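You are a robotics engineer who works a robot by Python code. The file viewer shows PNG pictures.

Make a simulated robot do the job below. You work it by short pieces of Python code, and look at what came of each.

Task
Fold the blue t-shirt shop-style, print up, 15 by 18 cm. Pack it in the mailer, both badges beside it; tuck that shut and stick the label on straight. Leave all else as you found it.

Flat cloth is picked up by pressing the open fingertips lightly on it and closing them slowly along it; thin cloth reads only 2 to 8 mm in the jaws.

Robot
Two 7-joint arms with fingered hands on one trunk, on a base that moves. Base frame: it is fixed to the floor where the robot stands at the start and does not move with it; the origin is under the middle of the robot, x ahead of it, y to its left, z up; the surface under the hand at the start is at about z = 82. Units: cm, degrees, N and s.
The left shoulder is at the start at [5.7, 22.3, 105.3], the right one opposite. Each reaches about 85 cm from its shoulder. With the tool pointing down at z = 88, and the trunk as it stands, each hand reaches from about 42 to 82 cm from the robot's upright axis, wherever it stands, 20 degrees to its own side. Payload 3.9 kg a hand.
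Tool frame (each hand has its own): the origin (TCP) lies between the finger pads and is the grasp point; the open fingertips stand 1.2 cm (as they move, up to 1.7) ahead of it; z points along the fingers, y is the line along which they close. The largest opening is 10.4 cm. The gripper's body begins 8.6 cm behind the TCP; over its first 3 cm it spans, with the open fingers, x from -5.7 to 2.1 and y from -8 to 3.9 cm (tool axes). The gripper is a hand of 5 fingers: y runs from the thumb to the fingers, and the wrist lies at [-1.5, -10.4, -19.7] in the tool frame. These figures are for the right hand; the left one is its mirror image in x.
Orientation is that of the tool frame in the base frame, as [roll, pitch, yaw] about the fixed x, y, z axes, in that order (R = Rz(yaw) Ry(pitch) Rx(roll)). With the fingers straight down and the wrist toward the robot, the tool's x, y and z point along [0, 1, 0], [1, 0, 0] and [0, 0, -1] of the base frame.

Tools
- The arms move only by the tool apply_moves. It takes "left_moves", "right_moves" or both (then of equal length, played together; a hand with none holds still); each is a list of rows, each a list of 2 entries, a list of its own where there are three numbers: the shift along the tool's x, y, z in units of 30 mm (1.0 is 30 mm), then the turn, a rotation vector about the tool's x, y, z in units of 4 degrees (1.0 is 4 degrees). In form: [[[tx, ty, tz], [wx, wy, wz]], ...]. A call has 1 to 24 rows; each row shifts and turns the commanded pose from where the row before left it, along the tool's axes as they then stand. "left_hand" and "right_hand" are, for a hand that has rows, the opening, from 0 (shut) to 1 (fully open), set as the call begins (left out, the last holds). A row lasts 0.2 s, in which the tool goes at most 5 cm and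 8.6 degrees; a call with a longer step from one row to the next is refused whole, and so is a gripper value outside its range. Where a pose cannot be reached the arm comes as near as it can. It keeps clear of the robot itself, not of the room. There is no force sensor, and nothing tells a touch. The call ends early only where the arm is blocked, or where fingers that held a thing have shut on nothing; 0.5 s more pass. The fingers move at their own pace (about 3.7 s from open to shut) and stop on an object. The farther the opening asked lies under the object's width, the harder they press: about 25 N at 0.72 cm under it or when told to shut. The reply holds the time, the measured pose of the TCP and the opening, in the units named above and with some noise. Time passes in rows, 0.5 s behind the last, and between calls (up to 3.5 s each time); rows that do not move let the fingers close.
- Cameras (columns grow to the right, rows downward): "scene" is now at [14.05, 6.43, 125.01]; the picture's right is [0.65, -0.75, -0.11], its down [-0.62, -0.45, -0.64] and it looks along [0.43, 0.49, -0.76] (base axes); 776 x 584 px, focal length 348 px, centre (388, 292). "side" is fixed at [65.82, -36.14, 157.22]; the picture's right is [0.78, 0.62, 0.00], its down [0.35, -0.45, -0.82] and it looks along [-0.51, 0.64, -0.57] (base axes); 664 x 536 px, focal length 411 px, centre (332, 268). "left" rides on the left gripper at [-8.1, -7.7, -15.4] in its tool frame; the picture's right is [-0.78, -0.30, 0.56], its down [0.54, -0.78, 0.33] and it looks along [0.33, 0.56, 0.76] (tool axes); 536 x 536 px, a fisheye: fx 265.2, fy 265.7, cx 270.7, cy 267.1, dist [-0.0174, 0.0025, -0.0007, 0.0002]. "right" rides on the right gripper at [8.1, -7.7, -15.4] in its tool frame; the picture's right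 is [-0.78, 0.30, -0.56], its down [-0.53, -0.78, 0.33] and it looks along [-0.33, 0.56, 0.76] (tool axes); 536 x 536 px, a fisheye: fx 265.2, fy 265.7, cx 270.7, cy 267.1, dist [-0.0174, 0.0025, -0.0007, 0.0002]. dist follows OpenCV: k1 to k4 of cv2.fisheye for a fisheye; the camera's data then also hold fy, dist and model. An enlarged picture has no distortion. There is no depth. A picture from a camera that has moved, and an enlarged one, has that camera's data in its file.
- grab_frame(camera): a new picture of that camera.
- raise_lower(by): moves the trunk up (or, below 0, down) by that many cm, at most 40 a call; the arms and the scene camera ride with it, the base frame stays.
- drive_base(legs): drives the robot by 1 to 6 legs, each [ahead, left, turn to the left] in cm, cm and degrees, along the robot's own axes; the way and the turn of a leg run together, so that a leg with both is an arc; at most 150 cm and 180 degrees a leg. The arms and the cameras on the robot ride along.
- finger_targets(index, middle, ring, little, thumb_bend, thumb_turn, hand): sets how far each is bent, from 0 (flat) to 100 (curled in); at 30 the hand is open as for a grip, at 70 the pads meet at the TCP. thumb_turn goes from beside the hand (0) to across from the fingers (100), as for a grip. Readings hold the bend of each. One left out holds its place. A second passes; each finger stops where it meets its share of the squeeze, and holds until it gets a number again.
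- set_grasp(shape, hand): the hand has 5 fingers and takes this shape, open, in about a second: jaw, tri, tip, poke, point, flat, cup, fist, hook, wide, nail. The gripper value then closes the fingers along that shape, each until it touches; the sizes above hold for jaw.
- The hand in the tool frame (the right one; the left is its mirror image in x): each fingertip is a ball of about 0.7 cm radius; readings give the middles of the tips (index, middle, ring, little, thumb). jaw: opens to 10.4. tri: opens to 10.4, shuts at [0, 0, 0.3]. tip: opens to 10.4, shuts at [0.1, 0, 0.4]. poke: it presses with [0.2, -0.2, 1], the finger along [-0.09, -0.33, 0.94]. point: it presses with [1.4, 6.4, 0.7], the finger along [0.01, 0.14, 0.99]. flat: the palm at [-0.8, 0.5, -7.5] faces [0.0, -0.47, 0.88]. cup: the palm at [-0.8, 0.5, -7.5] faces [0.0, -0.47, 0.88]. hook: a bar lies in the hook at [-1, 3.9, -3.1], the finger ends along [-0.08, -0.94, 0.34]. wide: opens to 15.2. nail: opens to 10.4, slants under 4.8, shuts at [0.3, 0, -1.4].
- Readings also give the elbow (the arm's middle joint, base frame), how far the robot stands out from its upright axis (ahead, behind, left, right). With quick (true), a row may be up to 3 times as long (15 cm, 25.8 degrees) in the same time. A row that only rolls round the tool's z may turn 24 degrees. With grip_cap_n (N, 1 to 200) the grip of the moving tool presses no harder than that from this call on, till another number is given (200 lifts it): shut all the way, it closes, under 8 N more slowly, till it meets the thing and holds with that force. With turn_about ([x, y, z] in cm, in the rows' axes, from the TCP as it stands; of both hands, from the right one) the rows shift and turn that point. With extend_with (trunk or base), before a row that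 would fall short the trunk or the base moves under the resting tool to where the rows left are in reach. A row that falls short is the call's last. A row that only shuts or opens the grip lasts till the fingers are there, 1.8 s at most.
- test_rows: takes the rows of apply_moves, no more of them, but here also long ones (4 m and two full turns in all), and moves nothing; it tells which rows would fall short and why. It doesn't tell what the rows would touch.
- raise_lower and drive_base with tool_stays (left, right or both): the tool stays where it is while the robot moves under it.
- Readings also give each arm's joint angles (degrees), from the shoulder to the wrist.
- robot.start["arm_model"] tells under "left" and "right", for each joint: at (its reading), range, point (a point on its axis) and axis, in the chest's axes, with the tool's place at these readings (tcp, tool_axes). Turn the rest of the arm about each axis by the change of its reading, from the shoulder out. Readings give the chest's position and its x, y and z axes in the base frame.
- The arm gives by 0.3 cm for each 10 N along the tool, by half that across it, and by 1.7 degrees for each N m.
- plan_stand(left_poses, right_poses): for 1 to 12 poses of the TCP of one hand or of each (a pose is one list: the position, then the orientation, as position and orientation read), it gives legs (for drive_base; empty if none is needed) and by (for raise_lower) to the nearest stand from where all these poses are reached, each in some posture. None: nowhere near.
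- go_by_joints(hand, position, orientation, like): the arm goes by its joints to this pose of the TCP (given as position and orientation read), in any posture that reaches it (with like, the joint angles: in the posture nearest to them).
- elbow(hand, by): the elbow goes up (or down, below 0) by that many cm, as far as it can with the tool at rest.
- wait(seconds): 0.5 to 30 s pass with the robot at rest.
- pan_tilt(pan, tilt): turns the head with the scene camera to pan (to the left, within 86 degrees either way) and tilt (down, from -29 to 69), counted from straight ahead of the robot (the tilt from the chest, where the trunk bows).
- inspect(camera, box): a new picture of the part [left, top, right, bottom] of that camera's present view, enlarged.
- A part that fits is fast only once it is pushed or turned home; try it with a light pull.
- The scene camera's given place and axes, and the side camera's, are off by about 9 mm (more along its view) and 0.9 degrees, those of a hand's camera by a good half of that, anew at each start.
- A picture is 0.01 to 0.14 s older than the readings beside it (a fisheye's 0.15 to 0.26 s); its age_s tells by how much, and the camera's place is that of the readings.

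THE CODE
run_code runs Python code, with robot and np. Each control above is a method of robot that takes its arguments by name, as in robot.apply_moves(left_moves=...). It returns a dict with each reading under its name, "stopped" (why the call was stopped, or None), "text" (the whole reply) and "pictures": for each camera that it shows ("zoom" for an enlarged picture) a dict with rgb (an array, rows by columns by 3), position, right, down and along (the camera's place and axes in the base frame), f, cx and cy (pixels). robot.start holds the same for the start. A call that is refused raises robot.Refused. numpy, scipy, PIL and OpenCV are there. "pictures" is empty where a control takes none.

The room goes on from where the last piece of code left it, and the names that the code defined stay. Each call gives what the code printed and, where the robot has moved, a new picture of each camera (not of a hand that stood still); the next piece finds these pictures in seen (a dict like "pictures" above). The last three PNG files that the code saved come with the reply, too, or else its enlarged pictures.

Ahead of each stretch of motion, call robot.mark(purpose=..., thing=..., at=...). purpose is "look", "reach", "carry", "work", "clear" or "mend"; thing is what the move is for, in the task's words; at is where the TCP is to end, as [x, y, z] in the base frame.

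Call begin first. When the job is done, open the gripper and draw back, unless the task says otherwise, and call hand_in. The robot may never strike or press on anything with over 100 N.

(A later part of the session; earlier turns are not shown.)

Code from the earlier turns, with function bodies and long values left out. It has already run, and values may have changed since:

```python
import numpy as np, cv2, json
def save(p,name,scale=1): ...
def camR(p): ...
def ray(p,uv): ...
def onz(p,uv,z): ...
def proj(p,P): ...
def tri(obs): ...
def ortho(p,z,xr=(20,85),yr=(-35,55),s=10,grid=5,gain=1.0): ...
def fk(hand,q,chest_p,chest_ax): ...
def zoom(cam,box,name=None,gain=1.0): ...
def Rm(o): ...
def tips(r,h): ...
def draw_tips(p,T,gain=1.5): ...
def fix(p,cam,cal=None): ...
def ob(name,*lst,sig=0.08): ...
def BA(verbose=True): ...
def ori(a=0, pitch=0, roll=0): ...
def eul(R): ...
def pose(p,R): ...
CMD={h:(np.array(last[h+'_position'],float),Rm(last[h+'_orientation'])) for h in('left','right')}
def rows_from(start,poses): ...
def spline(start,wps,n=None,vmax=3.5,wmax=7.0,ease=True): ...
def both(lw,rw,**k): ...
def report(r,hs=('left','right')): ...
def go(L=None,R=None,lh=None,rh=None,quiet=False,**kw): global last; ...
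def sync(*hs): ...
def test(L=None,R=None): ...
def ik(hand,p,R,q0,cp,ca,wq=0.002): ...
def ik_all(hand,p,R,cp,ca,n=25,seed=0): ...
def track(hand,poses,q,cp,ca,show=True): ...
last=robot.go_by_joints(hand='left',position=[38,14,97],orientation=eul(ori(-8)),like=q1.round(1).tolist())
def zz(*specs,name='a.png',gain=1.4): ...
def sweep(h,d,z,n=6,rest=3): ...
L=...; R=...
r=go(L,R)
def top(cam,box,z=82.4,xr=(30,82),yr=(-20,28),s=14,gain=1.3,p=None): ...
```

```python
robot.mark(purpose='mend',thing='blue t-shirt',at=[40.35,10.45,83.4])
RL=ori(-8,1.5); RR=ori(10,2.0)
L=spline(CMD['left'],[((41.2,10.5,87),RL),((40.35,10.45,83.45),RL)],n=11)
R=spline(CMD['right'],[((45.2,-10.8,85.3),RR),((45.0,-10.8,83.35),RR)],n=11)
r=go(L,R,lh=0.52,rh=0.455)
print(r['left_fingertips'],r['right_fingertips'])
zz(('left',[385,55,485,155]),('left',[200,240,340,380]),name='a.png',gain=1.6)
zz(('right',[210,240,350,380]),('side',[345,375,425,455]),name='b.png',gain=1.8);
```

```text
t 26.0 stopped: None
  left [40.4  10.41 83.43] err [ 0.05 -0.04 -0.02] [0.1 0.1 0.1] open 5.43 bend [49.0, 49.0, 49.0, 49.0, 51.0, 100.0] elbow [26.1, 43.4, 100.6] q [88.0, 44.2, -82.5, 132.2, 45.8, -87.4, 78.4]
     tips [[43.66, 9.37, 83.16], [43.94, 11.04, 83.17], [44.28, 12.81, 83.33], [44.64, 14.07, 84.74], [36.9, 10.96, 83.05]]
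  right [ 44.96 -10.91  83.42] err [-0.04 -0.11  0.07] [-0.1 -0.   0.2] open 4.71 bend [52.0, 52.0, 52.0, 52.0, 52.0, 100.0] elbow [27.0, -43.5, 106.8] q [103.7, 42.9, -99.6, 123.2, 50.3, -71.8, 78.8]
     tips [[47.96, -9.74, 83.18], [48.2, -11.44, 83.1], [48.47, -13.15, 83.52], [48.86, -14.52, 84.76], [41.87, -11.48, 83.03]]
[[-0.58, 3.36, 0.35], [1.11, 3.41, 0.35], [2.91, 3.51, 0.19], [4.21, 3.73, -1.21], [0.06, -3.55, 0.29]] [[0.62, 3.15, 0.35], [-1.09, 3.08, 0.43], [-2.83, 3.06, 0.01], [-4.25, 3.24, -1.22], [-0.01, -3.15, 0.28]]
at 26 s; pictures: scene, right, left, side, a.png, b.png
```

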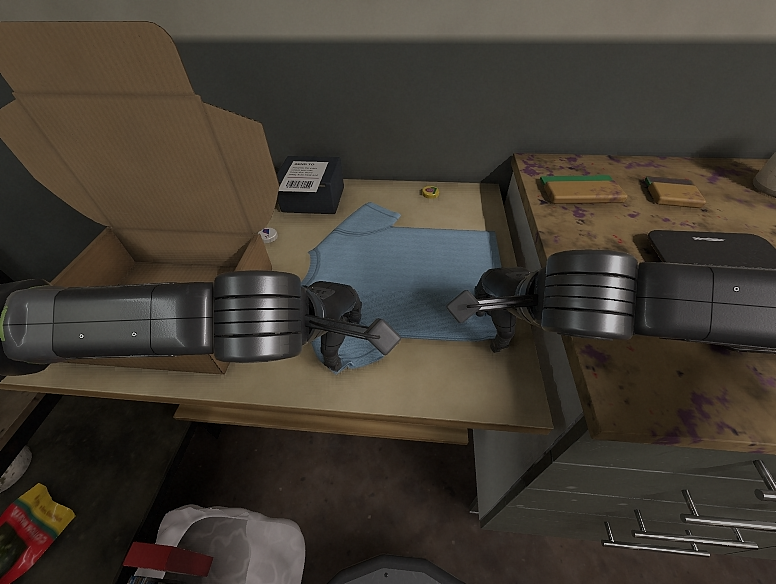

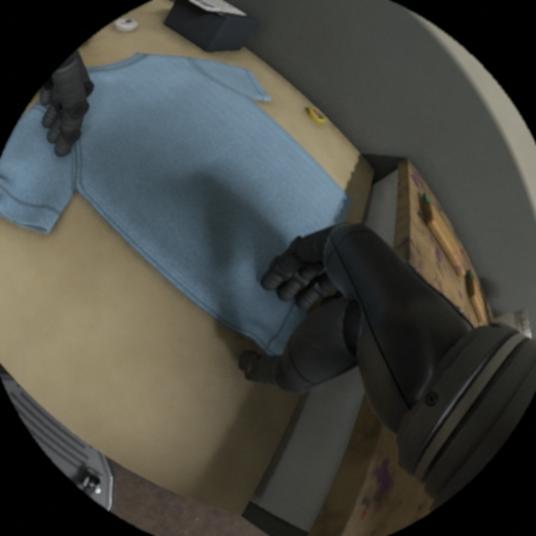

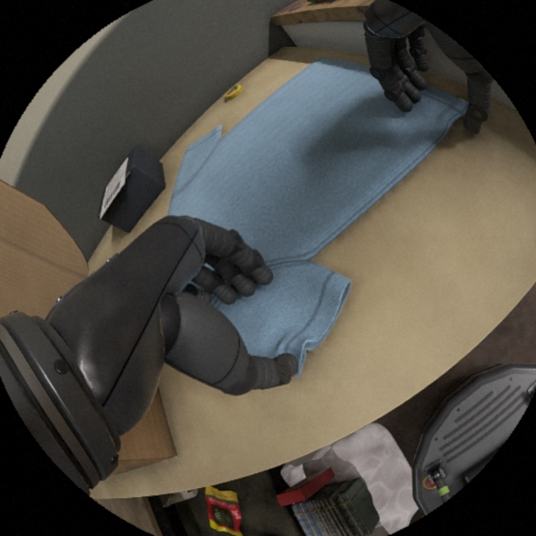

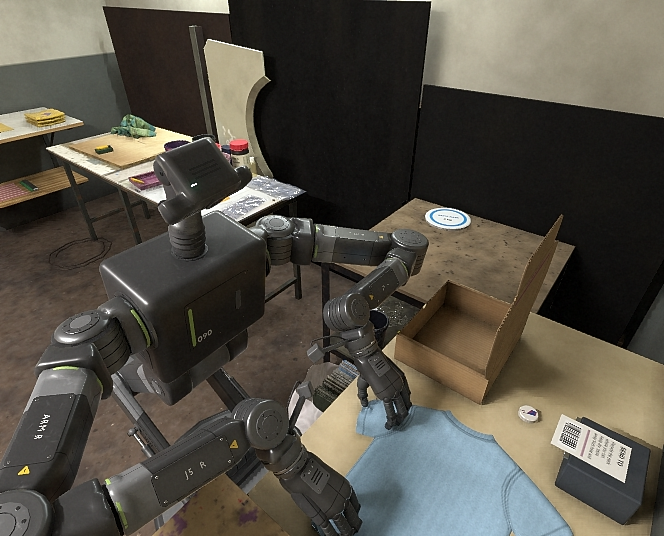

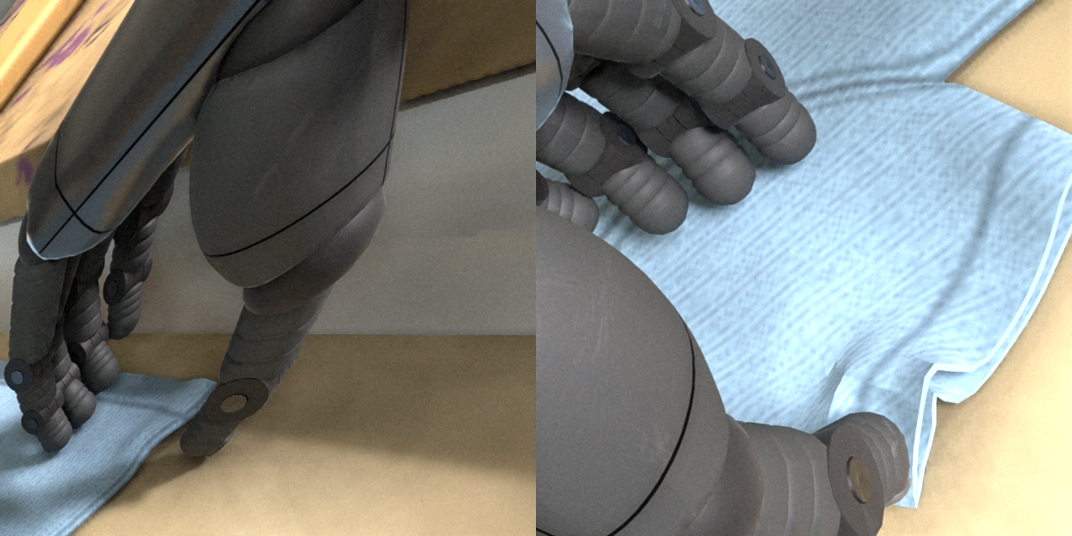

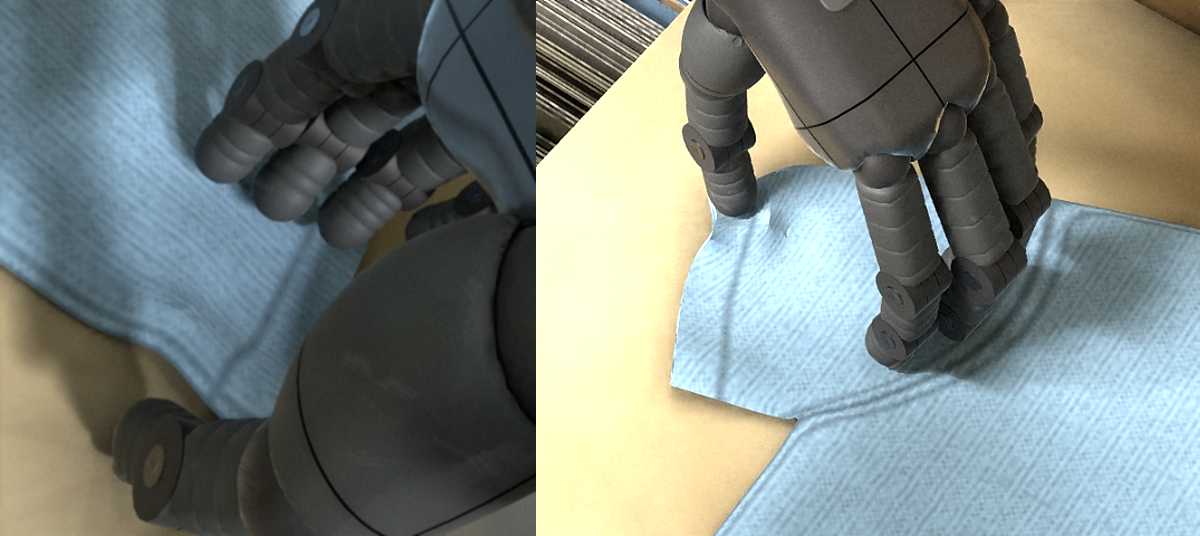

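```python
robot.mark(purpose='mend',thing='blue t-shirt',at=[42.8,10.1,83.2])
r=go([((40.35,10.45,83.13),RL)],[((45.0,-10.8,83.18),RR)])
r=go(sweep('left',1.9,83.13,n=7,rest=1),sweep('right',1.55,83.18,n=6,rest=2),lh=0.15,rh=0.15)
zz(('left',[365,45,475,155]),('left',[200,240,340,380]),name='a.png',gain=1.6)
zz(('right',[210,240,350,380]),('right',[0,80,140,220]),name='b.png',gain=1.8);
```

```text
t 26.6 stopped: None
  left [40.39 10.4  83.34] err [ 0.04 -0.05  0.21] [0.1 0.2 0.1] open 5.43 bend [49.0, 49.0, 49.0, 49.0, 49.0, 100.0] elbow [26.1, 43.4, 100.5] q [87.8, 44.2, -82.5, 132.0, 45.7, -87.3, 78.3]
     tips [[43.65, 9.36, 83.07], [43.93, 11.03, 83.07], [44.27, 12.8, 83.23], [44.63, 14.06, 84.64], [36.89, 10.95, 82.97]]
  right [ 44.92 -10.92  83.32] err [-0.08 -0.12  0.14] [-0.1 -0.   0.2] open 4.74 bend [52.0, 52.0, 52.0, 52.0, 52.0, 100.0] elbow [27.0, -43.5, 106.7] q [103.5, 42.9, -99.7, 123.2, 50.1, -71.7, 78.8]
     tips [[47.92, -9.75, 83.08], [48.16, -11.45, 83.0], [48.43, -13.16, 83.42], [48.82, -14.53, 84.66], [41.83, -11.49, 82.93]]
t 28.7 stopped: None
  left [42.3  10.15 83.25] err [ 0.07 -0.04  0.12] [-0.  -0.   0.2] open 0.72 bend [70.0, 70.0, 71.0, 71.0, 66.0, 100.0] elbow [26.5, 42.9, 100.4] q [87.8, 43.2, -82.2, 128.2, 45.7, -85.5, 76.1]
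     tips [[42.95, 9.44, 82.94], [43.3, 11.07, 83.06], [42.93, 12.83, 83.22], [43.37, 14.29, 84.45], [41.14, 10.21, 82.98]]
  right [ 46.47 -10.61  83.27] err [-0.06 -0.08  0.09] [-0.1 -0.   0.2] open 1.02 bend [69.0, 68.0, 70.0, 70.0, 66.0, 100.0] elbow [27.4, -42.9, 106.6] q [103.2, 41.6, -99.2, 119.8, 50.7, -70.6, 77.1]
     tips [[47.19, -9.86, 82.9], [47.7, -11.49, 82.95], [47.62, -13.2, 83.21], [47.91, -14.71, 84.49], [45.33, -10.86, 83.03]]
at 29 s; pictures: scene, right, left, side, a.png, b.png
```

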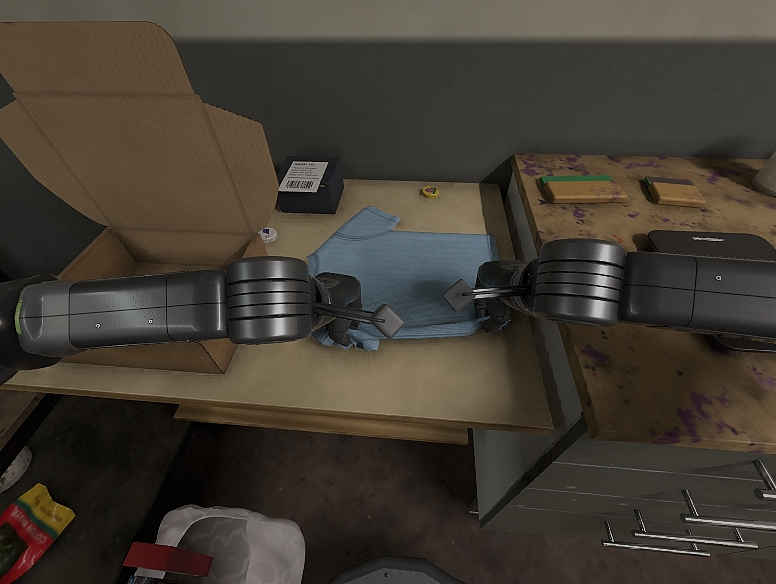

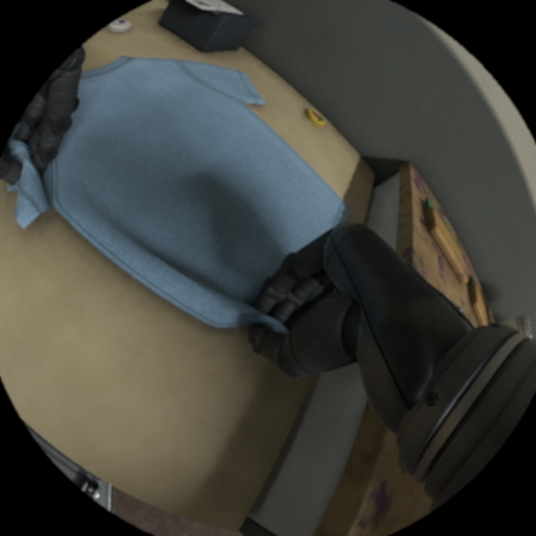

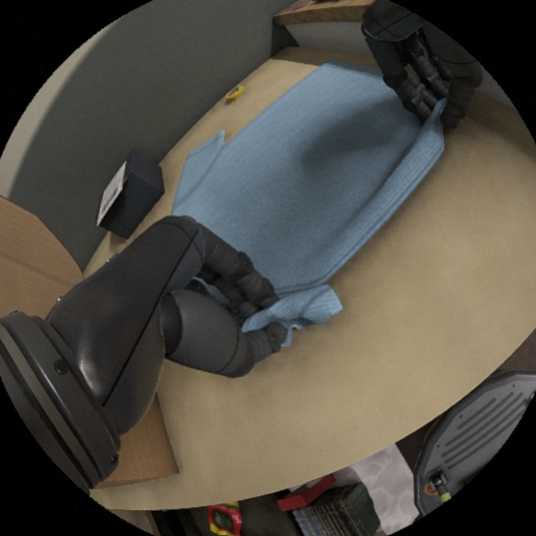

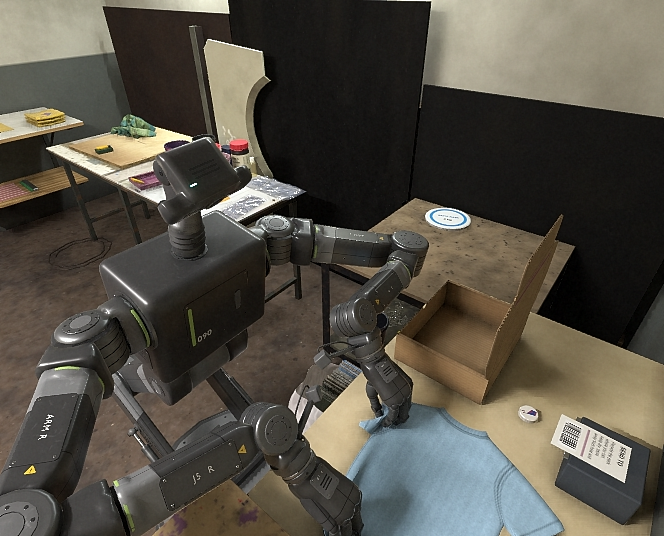

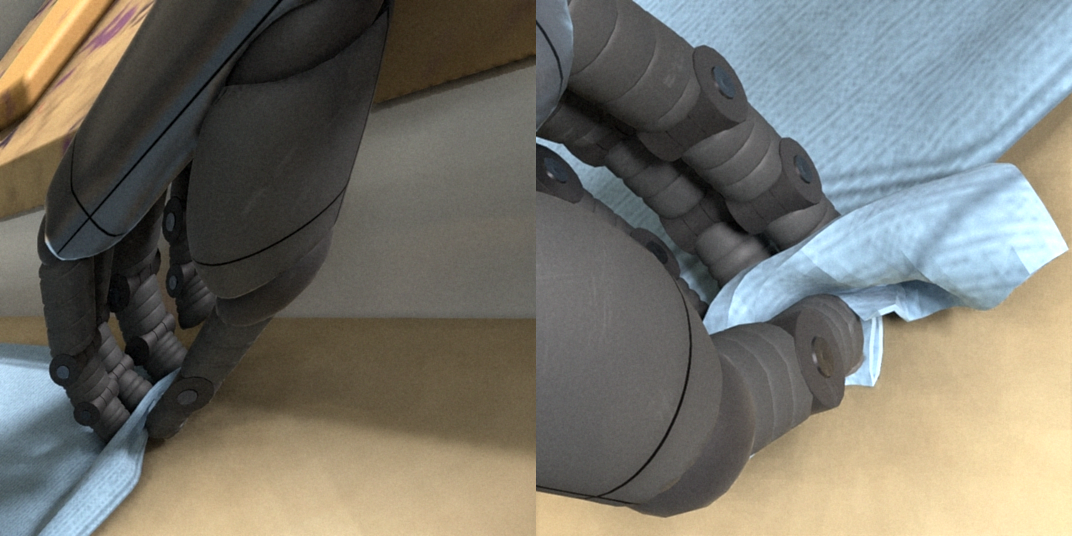

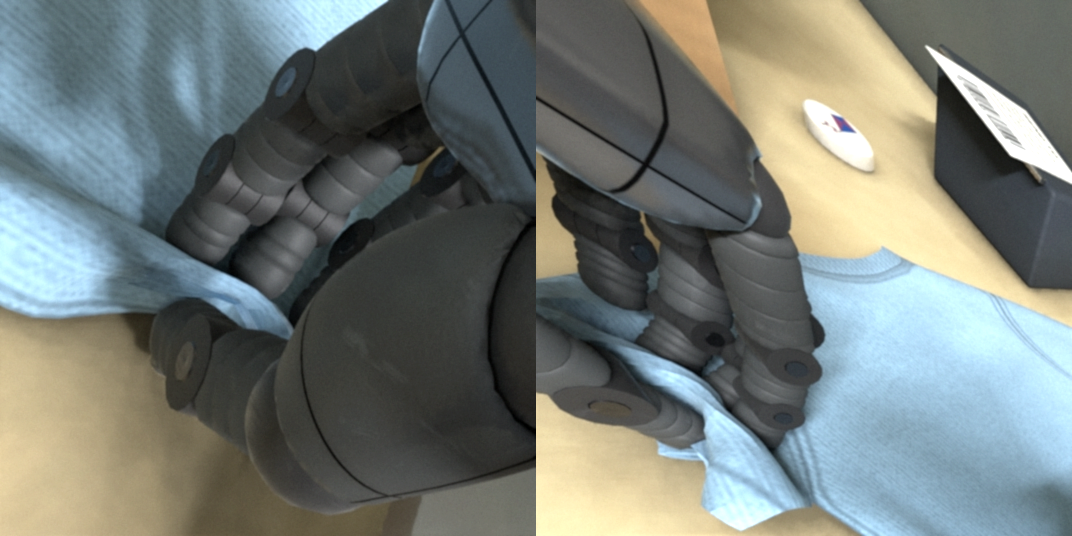

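```python
r=go(sweep('left',0.3,83.25,n=2,rest=2),sweep('right',0.4,83.27,n=2,rest=2),lh=0,rh=0)
robot.mark(purpose='work',thing='blue t-shirt',at=[43.2,10.2,86])
L,R=both([((43.2,10.2,86.0),ori(-8,-2))],[((47.0,-10.6,84.6),ori(10,-2))],vmax=0.9)
r=go(L,R)
zz(('left',[345,35,475,165]),('left',[190,230,350,390]),name='a.png',gain=1.6)
save(top('scene',[280,190,540,390]),'b.png')
```

```text
t 30.2 stopped: None
  left [42.57 10.15 83.36] err [0.04 0.01 0.11] [ 0.1 -0.   0.2] open 0.0 bend [68.0, 71.0, 72.0, 72.0, 68.0, 100.0] elbow [26.5, 42.9, 100.4] q [87.9, 43.0, -82.1, 127.7, 45.9, -85.4, 75.8]
     tips [[43.22, 9.43, 82.91], [43.02, 11.34, 83.09], [42.98, 12.96, 83.31], [43.19, 14.35, 84.57], [41.77, 10.02, 83.2]]
  right [ 46.79 -10.61  83.34] err [-0.13 -0.15  0.07] [-0.1 -0.   0.2] open 0.24 bend [70.0, 70.0, 71.0, 71.0, 69.0, 100.0] elbow [27.5, -42.9, 106.6] q [103.2, 41.5, -99.1, 119.2, 51.0, -70.3, 76.6]
     tips [[47.09, -9.51, 82.99], [47.78, -11.56, 83.07], [47.54, -13.24, 83.24], [47.84, -14.62, 84.59], [46.42, -10.82, 83.28]]
t 31.8 stopped: None
  left [43.24 10.17 86.  ] err [ 0.04 -0.03  0.  ] [-0.3 -0.1  0.1] open 0.0 bend [65.0, 72.0, 72.0, 72.0, 69.0, 100.0] elbow [27.1, 42.4, 102.4] q [91.8, 42.1, -79.8, 124.1, 54.7, -86.6, 72.5]
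     tips [[44.0, 9.43, 85.49], [43.57, 11.4, 85.66], [43.65, 12.98, 85.92], [43.96, 14.36, 87.23], [42.53, 10.07, 85.82]]
  right [ 46.98 -10.68  84.68] err [-0.02 -0.08  0.08] [0.3 0.1 0.2] open 0.0 bend [70.0, 68.0, 71.0, 72.0, 70.0, 100.0] elbow [27.6, -42.5, 107.7] q [105.0, 40.7, -97.6, 116.0, 58.9, -71.0, 72.0]
     tips [[47.46, -9.77, 84.22], [48.02, -11.62, 84.11], [47.52, -13.42, 84.54], [47.99, -14.84, 85.82], [46.65, -10.96, 84.62]]
at 32 s; pictures: scene, right, left, side, a.png, b.png
```

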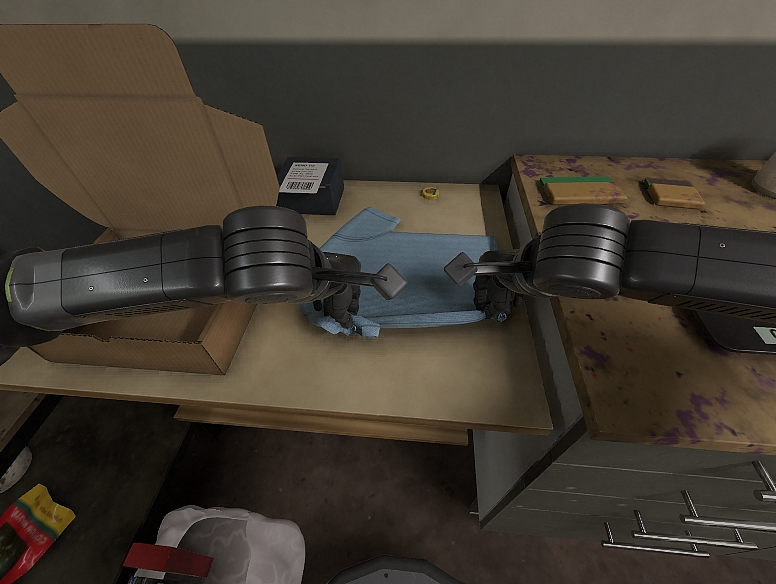

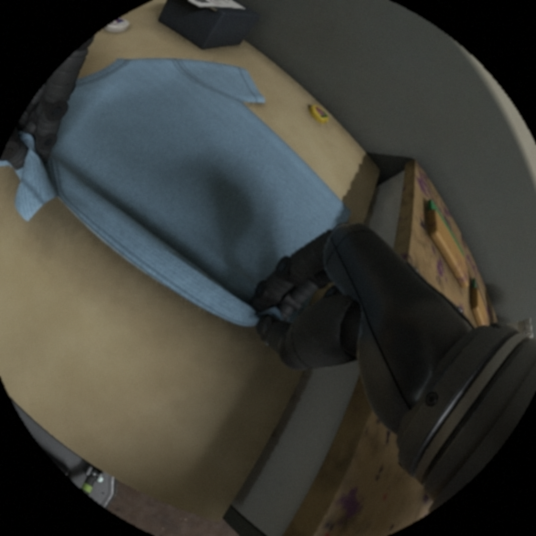

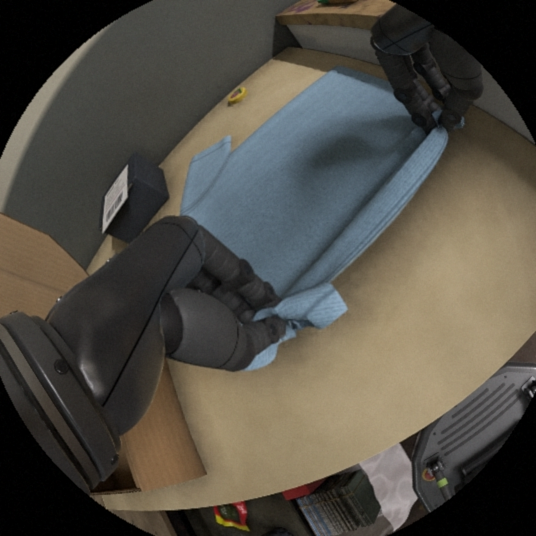

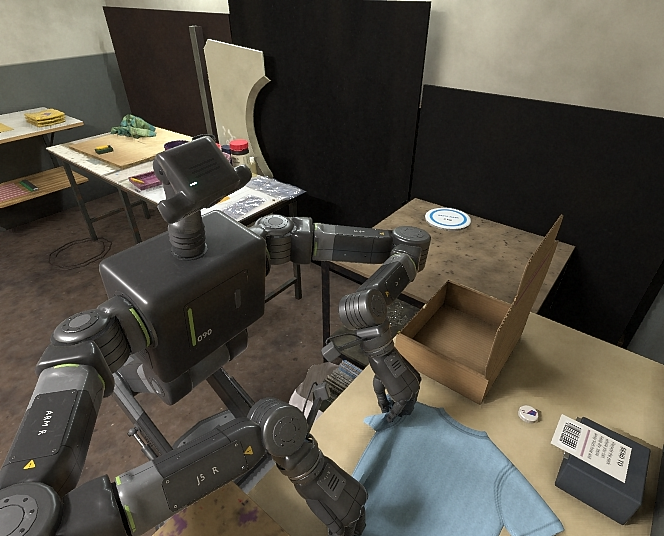

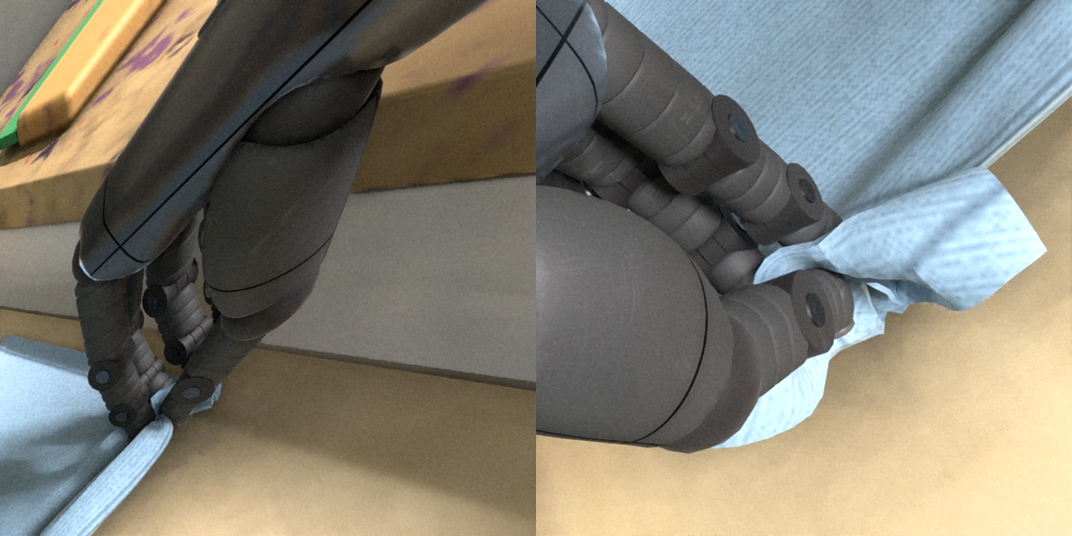

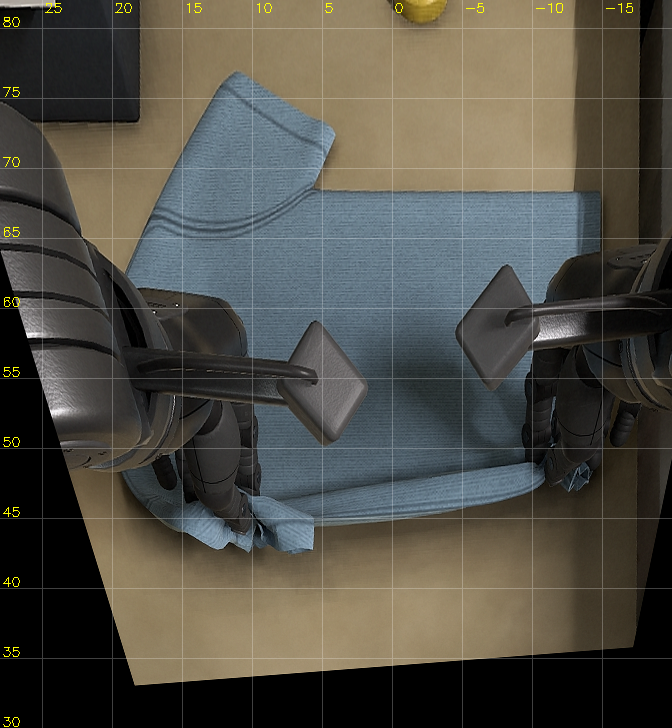

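```python
robot.mark(purpose='work',thing='blue t-shirt',at=[53.3,10.3,85.5])
L,R=both([((45,10.2,87.7),ori(-8,-6)),((47.6,10.2,88.3),ori(-8,-12)),((51.2,10.3,87.4),ori(-8,-19)),((53.3,10.3,85.6),ori(-8,-25))],
         [((48.3,-10.7,85.0),ori(10,-13)),((50.0,-10.7,84.8),ori(10,-25))],vmax=1.5,wmax=4)
test(L[::2],R[::2])
r=go(L,R)
zz(('left',[250,30,490,330]),('right',[0,60,330,390]),name='a.png',gain=1.3)
save(top('scene',[280,190,540,390]),'b.png')
zz(('side',[330,380,520,536]),name='c.png',gain=1.2);
```

```text
every row is in reach
left fingertips at the last pose, as now bent (base frame): [[53.7, 9.6, 84.8], [53.5, 11.5, 85.3], [53.7, 13.0, 85.6], [54.5, 14.4, 86.6], [52.6, 10.2, 85.7]]
right fingertips at the last pose, as now bent (base frame): [[50.1, -9.9, 84.2], [50.7, -11.8, 84.0], [50.4, -13.6, 84.8], [51.4, -14.9, 85.8], [49.7, -11.1, 85.0]]
t 34.6 stopped: None
  left [53.4  10.22 85.56] err [ 0.1  -0.08 -0.04] [-0.1 -0.2 -0.1] open 0.0 bend [65.0, 72.0, 72.0, 72.0, 69.0, 100.0] elbow [32.0, 34.2, 103.7] q [95.6, 25.4, -78.8, 78.0, 76.1, -89.6, 43.3]
     tips [[53.79, 9.52, 84.8], [53.54, 11.42, 85.25], [53.79, 13.03, 85.49], [54.61, 14.33, 86.65], [52.57, 10.14, 85.74]]
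  right [ 49.94 -10.79  84.86] err [-0.06 -0.09  0.06] [ 0.  -0.1  0.1] open 0.0 bend [70.0, 68.0, 71.0, 72.0, 70.0, 100.0] elbow [31.0, -37.0, 108.5] q [105.9, 29.4, -95.9, 87.7, 86.5, -79.4, 48.9]
     tips [[50.2, -9.92, 84.19], [50.7, -11.78, 84.01], [50.42, -13.54, 84.73], [51.37, -14.87, 85.83], [49.66, -11.01, 84.92]]
at 35 s; pictures: scene, right, left, side, a.png, b.png, c.png
```

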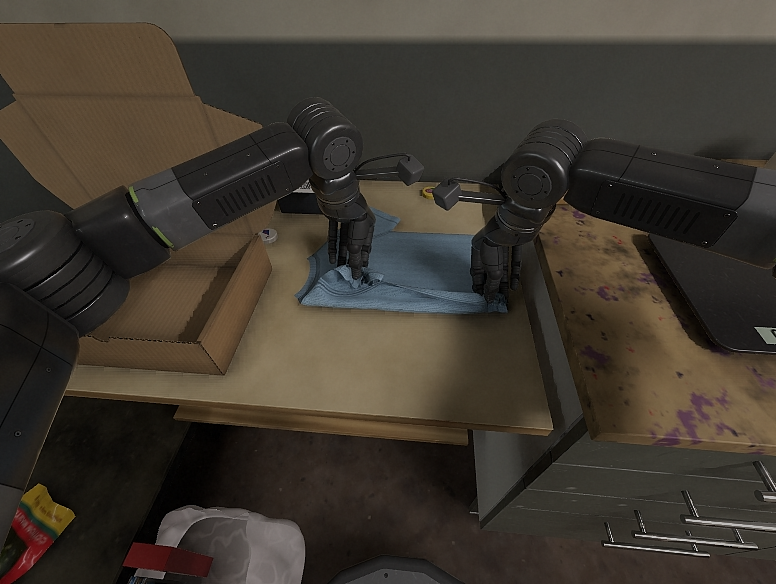

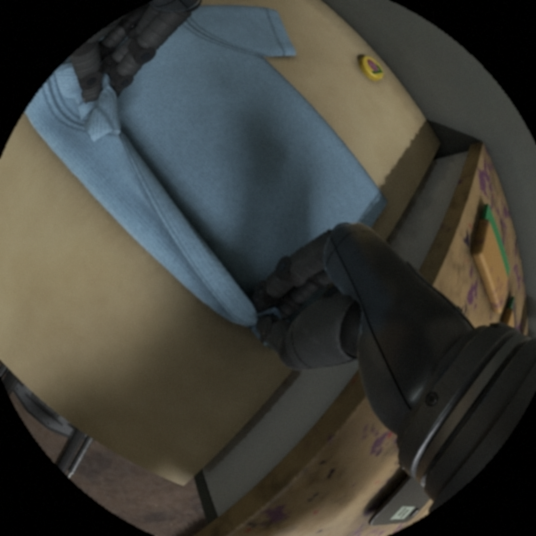

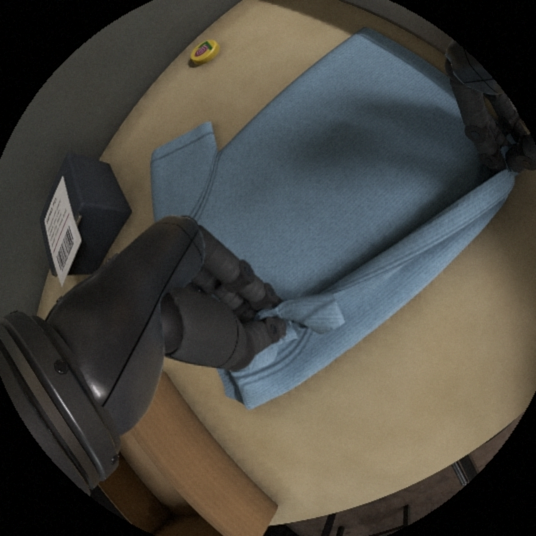

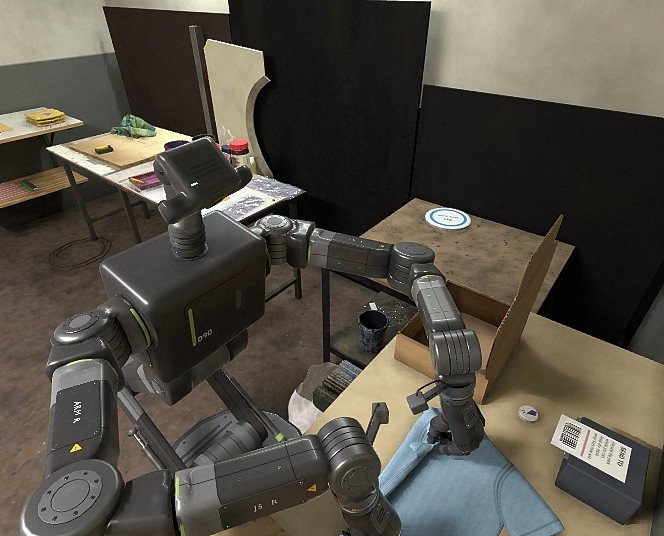

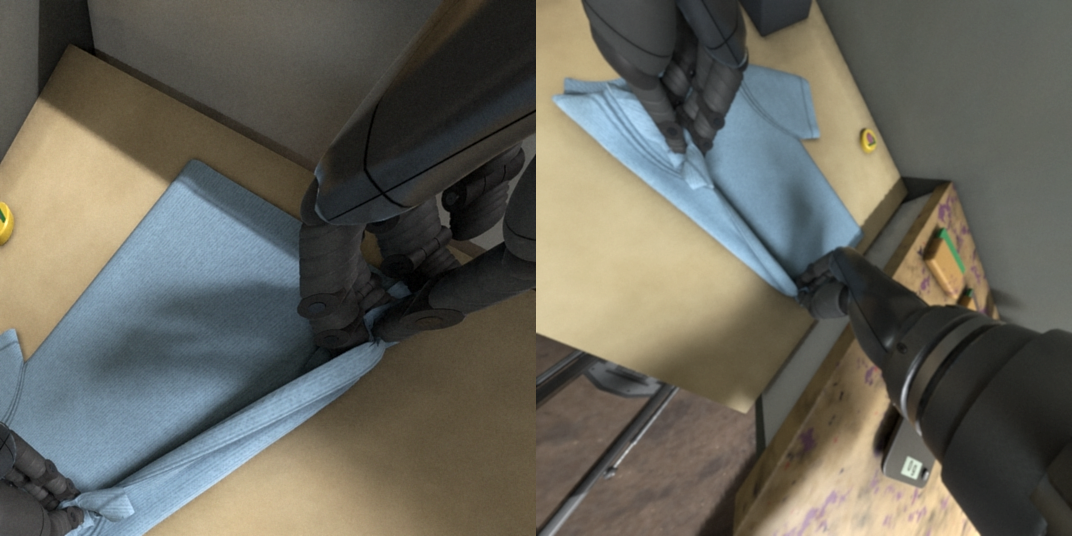

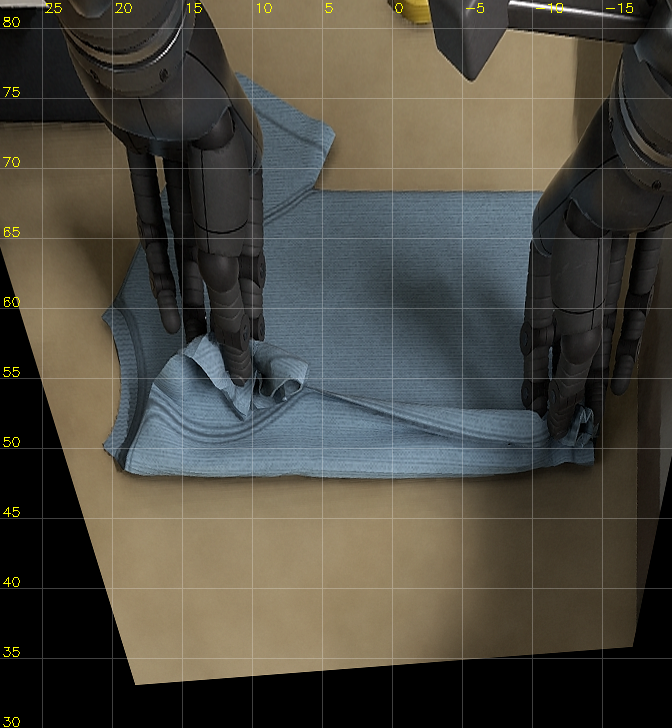

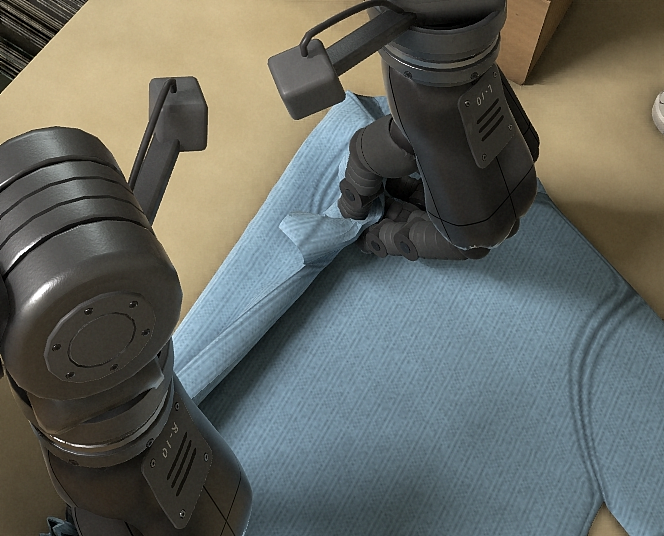

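```python
robot.mark(purpose='work',thing='blue t-shirt',at=[55.3,10.2,84.7])
L=spline(CMD['left'],[((54.1,10.25,85.0),ori(-8,-14)),((55.2,10.1,84.7),ori(-8,-3))],n=6,ease=False)
R=spline(CMD['right'],[((50.6,-10.6,84.45),ori(10,-14)),((51.6,-10.45,84.25),ori(10,-3))],n=6,ease=False)
r=go(L,R,lh=0.32,rh=0.3)
zz(('left',[170,220,380,430]),('right',[150,190,360,400]),name='a.png',gain=1.4)
save(top('scene',[280,190,540,390]),'b.png')
zz(('left',[330,30,520,260]),('right',[0,30,220,250]),name='c.png',gain=1.4);
```

```text
t 36.4 stopped: None
  left [55.24 10.05 84.68] err [ 0.04 -0.05 -0.02] [-0.1 -0.1  0. ] open 3.36 bend [57.0, 57.0, 57.0, 57.0, 57.0, 100.0] elbow [29.8, 38.4, 101.9] q [91.5, 33.5, -79.8, 96.1, 56.3, -76.2, 55.5]
     tips [[57.5, 9.28, 84.17], [57.8, 10.83, 84.23], [57.95, 12.41, 84.59], [58.43, 13.89, 85.71], [52.8, 10.33, 84.5]]
  right [ 51.47 -10.56  84.26] err [-0.13 -0.11  0.01] [ 0.1  0.  -0.1] open 3.3 bend [58.0, 58.0, 58.0, 58.0, 57.0, 100.0] elbow [28.9, -40.7, 107.9] q [105.2, 36.9, -98.8, 105.0, 62.2, -67.1, 65.9]
     tips [[53.64, -9.5, 83.73], [53.89, -11.24, 83.79], [54.2, -12.88, 84.0], [54.7, -14.22, 85.35], [49.08, -10.92, 84.1]]
at 37 s; pictures: scene, right, left, side, a.png, b.png, c.png
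```

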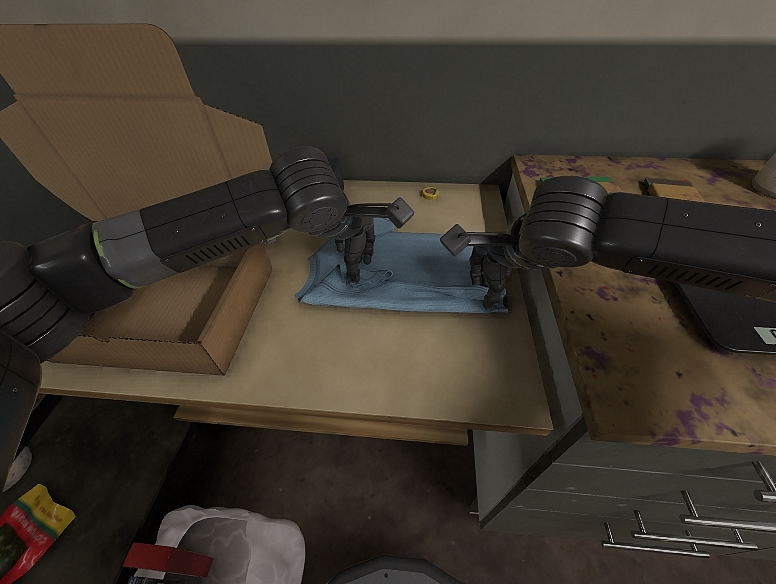

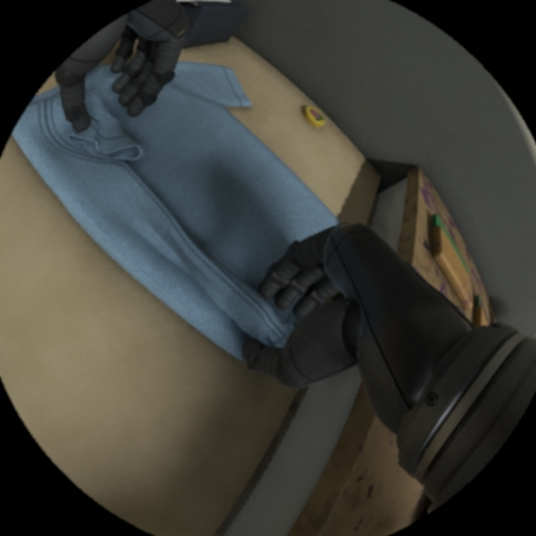

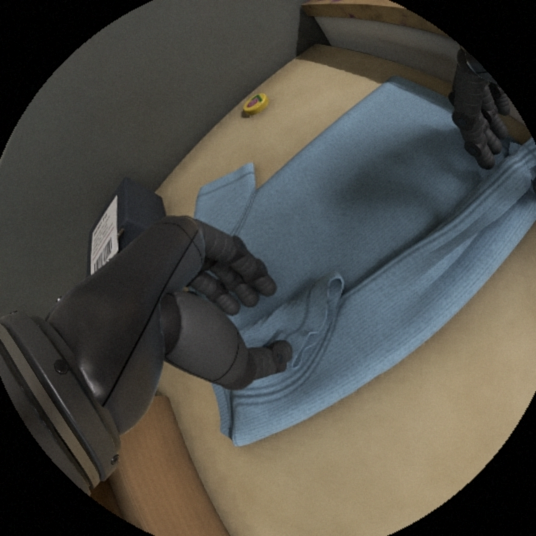

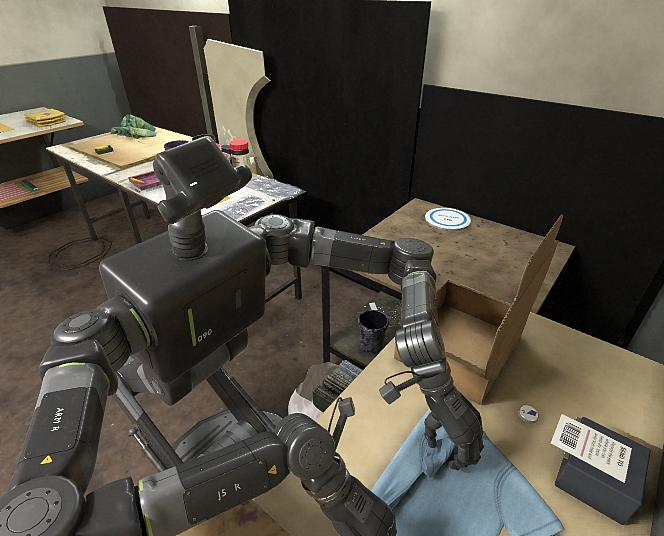

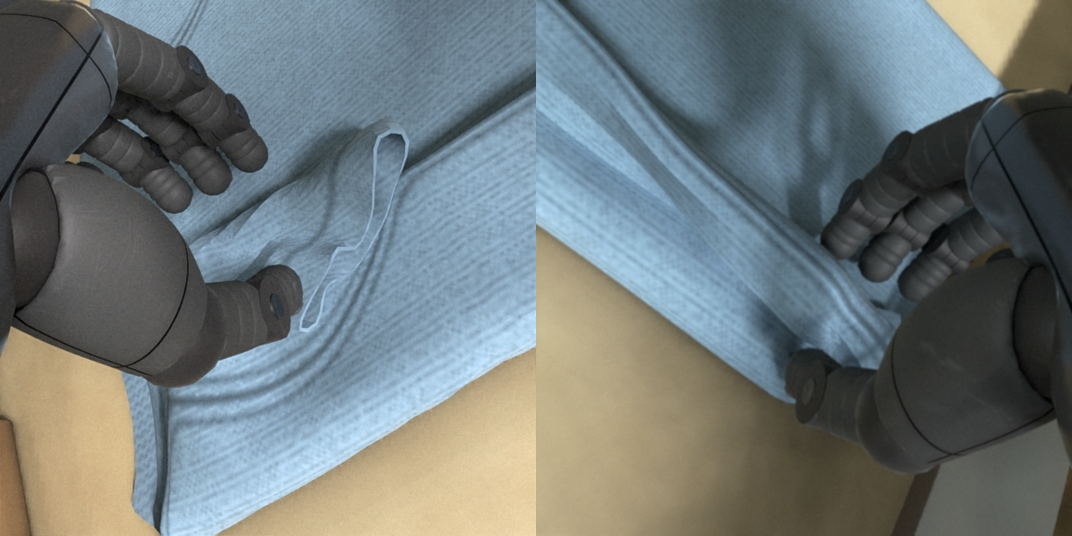

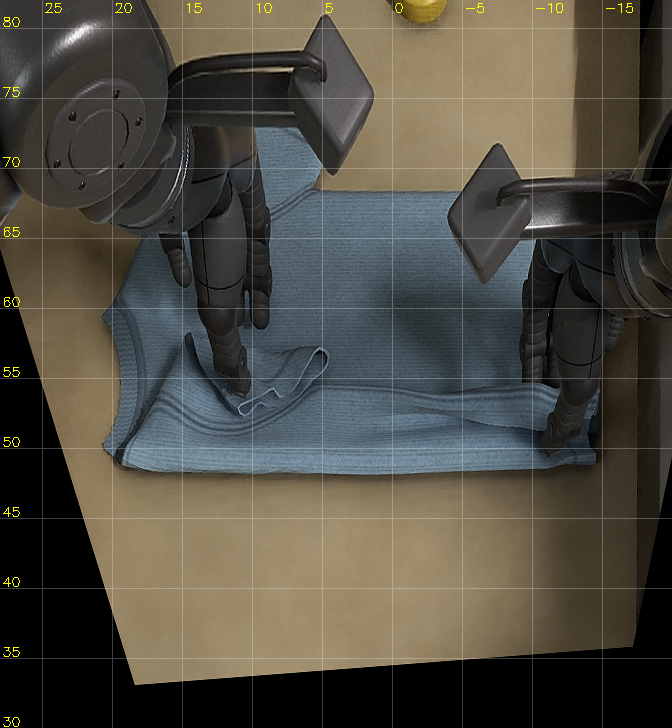

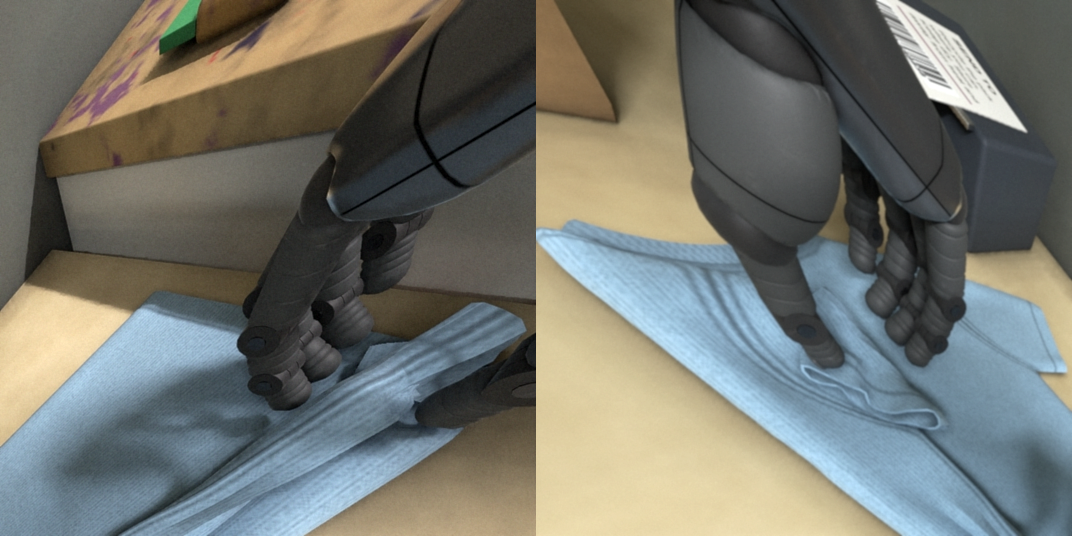

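```python
robot.mark(purpose='clear',thing='blue t-shirt',at=[59,-10.4,87.5])
R=spline(CMD['right'],[((54.5,-10.6,84.2),ori(10,0)),((57.3,-10.8,84.3),ori(10,0)),((59.5,-10.6,87.5),ori(14,0))],vmax=1.4)
L=spline(CMD['left'],[((55.6,9.9,86.5),ori(-2,0)),((57.5,9.3,88.5),ori(10,0))],n=len(R))
r=go(L,R)
save(top('scene',[280,190,540,390]),'a.png')
def lidpts():
    P=[]
    for z,w in ((90.5,0),(92,3),(95,5.5),(98,6.8),(101,7),(104,7),(108,7),(110.5,0),(114,0),(118.5,-1)):
        for y in np.linspace(27.7-w,51.8+w,20): P.append((56.1,y,z))
    return np.array(P)
LID=lidpts()
def segd(P,a,b):
    t=np.clip((P-a)@(b-a)/np.dot(b-a,b-a),0,1); return np.linalg.norm(P-(a+t[:,None]*(b-a)),axis=1).min()
def armclear(h,q,cp,ca,P=None):
    P=LID if P is None else P
    t,T,pts,_=fk(h,q,cp,ca)
    return round(min(segd(P,pts[4],pts[5]),segd(P,pts[3],pts[4]),segd(P,pts[5],t+T@np.array([1.5 if h=='left' else -1.5,-2,-9]))),1)
cp=np.array(last['chest position']);ca=np.array(last['chest axes'])
for bx,by in ((0,0),(4,0),(4,-3),(8,-3),(12,-2)):
  for a in (10,25):
    q=np.array(last['left_joint angles']); out=[]
    for x in (60,64,68,71.5):
        q,e=ik('left',np.array([x,9.3,83.3]),ori(a),q,cp+[bx,by,0],ca)
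    print(bx,by,a,'e',round(e,2),q.round(0),fk('left',q,cp+[bx,by,0],ca)[2][3].round(0),armclear('left',q,cp+[bx,by,0],ca))
```

```text
t 38.8 stopped: None
  left [57.46  9.22 88.5 ] err [-0.04 -0.08  0.  ] [-0.1  0.2  0.1] open 3.36 bend [57.0, 57.0, 57.0, 57.0, 57.0, 100.0] elbow [31.8, 35.0, 104.11] q [96.5, 26.8, -80.2, 91.3, 52.2, -87.3, 72.3]
     tips [[59.87, 9.19, 88.1], [59.67, 10.76, 88.17], [59.31, 12.3, 88.52], [59.25, 13.85, 89.65], [55.07, 8.73, 88.21]]
  right [ 59.44 -10.74  87.57] err [-0.06 -0.14  0.07] [ 0.  -0.2  0.2] open 3.3 bend [58.0, 58.0, 58.0, 58.0, 57.0, 100.0] elbow [30.3, -38.29, 108.5] q [106.2, 32.0, -96.2, 87.3, 68.9, -60.6, 48.4]
     tips [[61.55, -9.52, 87.17], [61.93, -11.23, 87.23], [62.35, -12.85, 87.45], [62.87, -14.16, 88.81], [57.1, -11.27, 87.27]]
0 0 10 e 0.0 [ 94.   7. -81.  41.  53. -65.  49.] [ 35.  24. 103.] 7.3
0 0 25 e 0.0 [ 95.   1. -82.  33.  49. -71.  62.] [ 35.  20. 103.] 9.6
4 0 10 e 0.0 [ 93.  16. -82.  60.  51. -71.  59.] [ 38.  29. 102.] 5.3
4 0 25 e 0.0 [ 94.  11. -83.  55.  47. -79.  72.] [ 38.  26. 102.] 6.8
4 -3 10 e 0.0 [ 93.  20. -82.  63.  51. -71.  57.] [ 37.  28. 102.] 5.6
4 -3 25 e 0.0 [ 94.  15. -82.  59.  47. -79.  71.] [ 38.  25. 102.] 7.1
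8 -3 10 e 0.0 [ 92.  25. -82.  76.  50. -75.  64.] [ 40.  31. 102.] 4.0
8 -3 25 e 0.0 [ 93.  21. -83.  73.  46. -84.  77.] [ 41.  29. 102.] 5.1
12 -2 10 e 0.0 [ 92.  29. -82.  88.  48. -80.  70.] [ 43.  34. 102.] 2.4
12 -2 25 e 0.0 [ 92.  24. -83.  84.  46. -89.  84.] [ 44.  31. 102.] 3.0
at 39 s; pictures: scene, right, left, side, a.png
```

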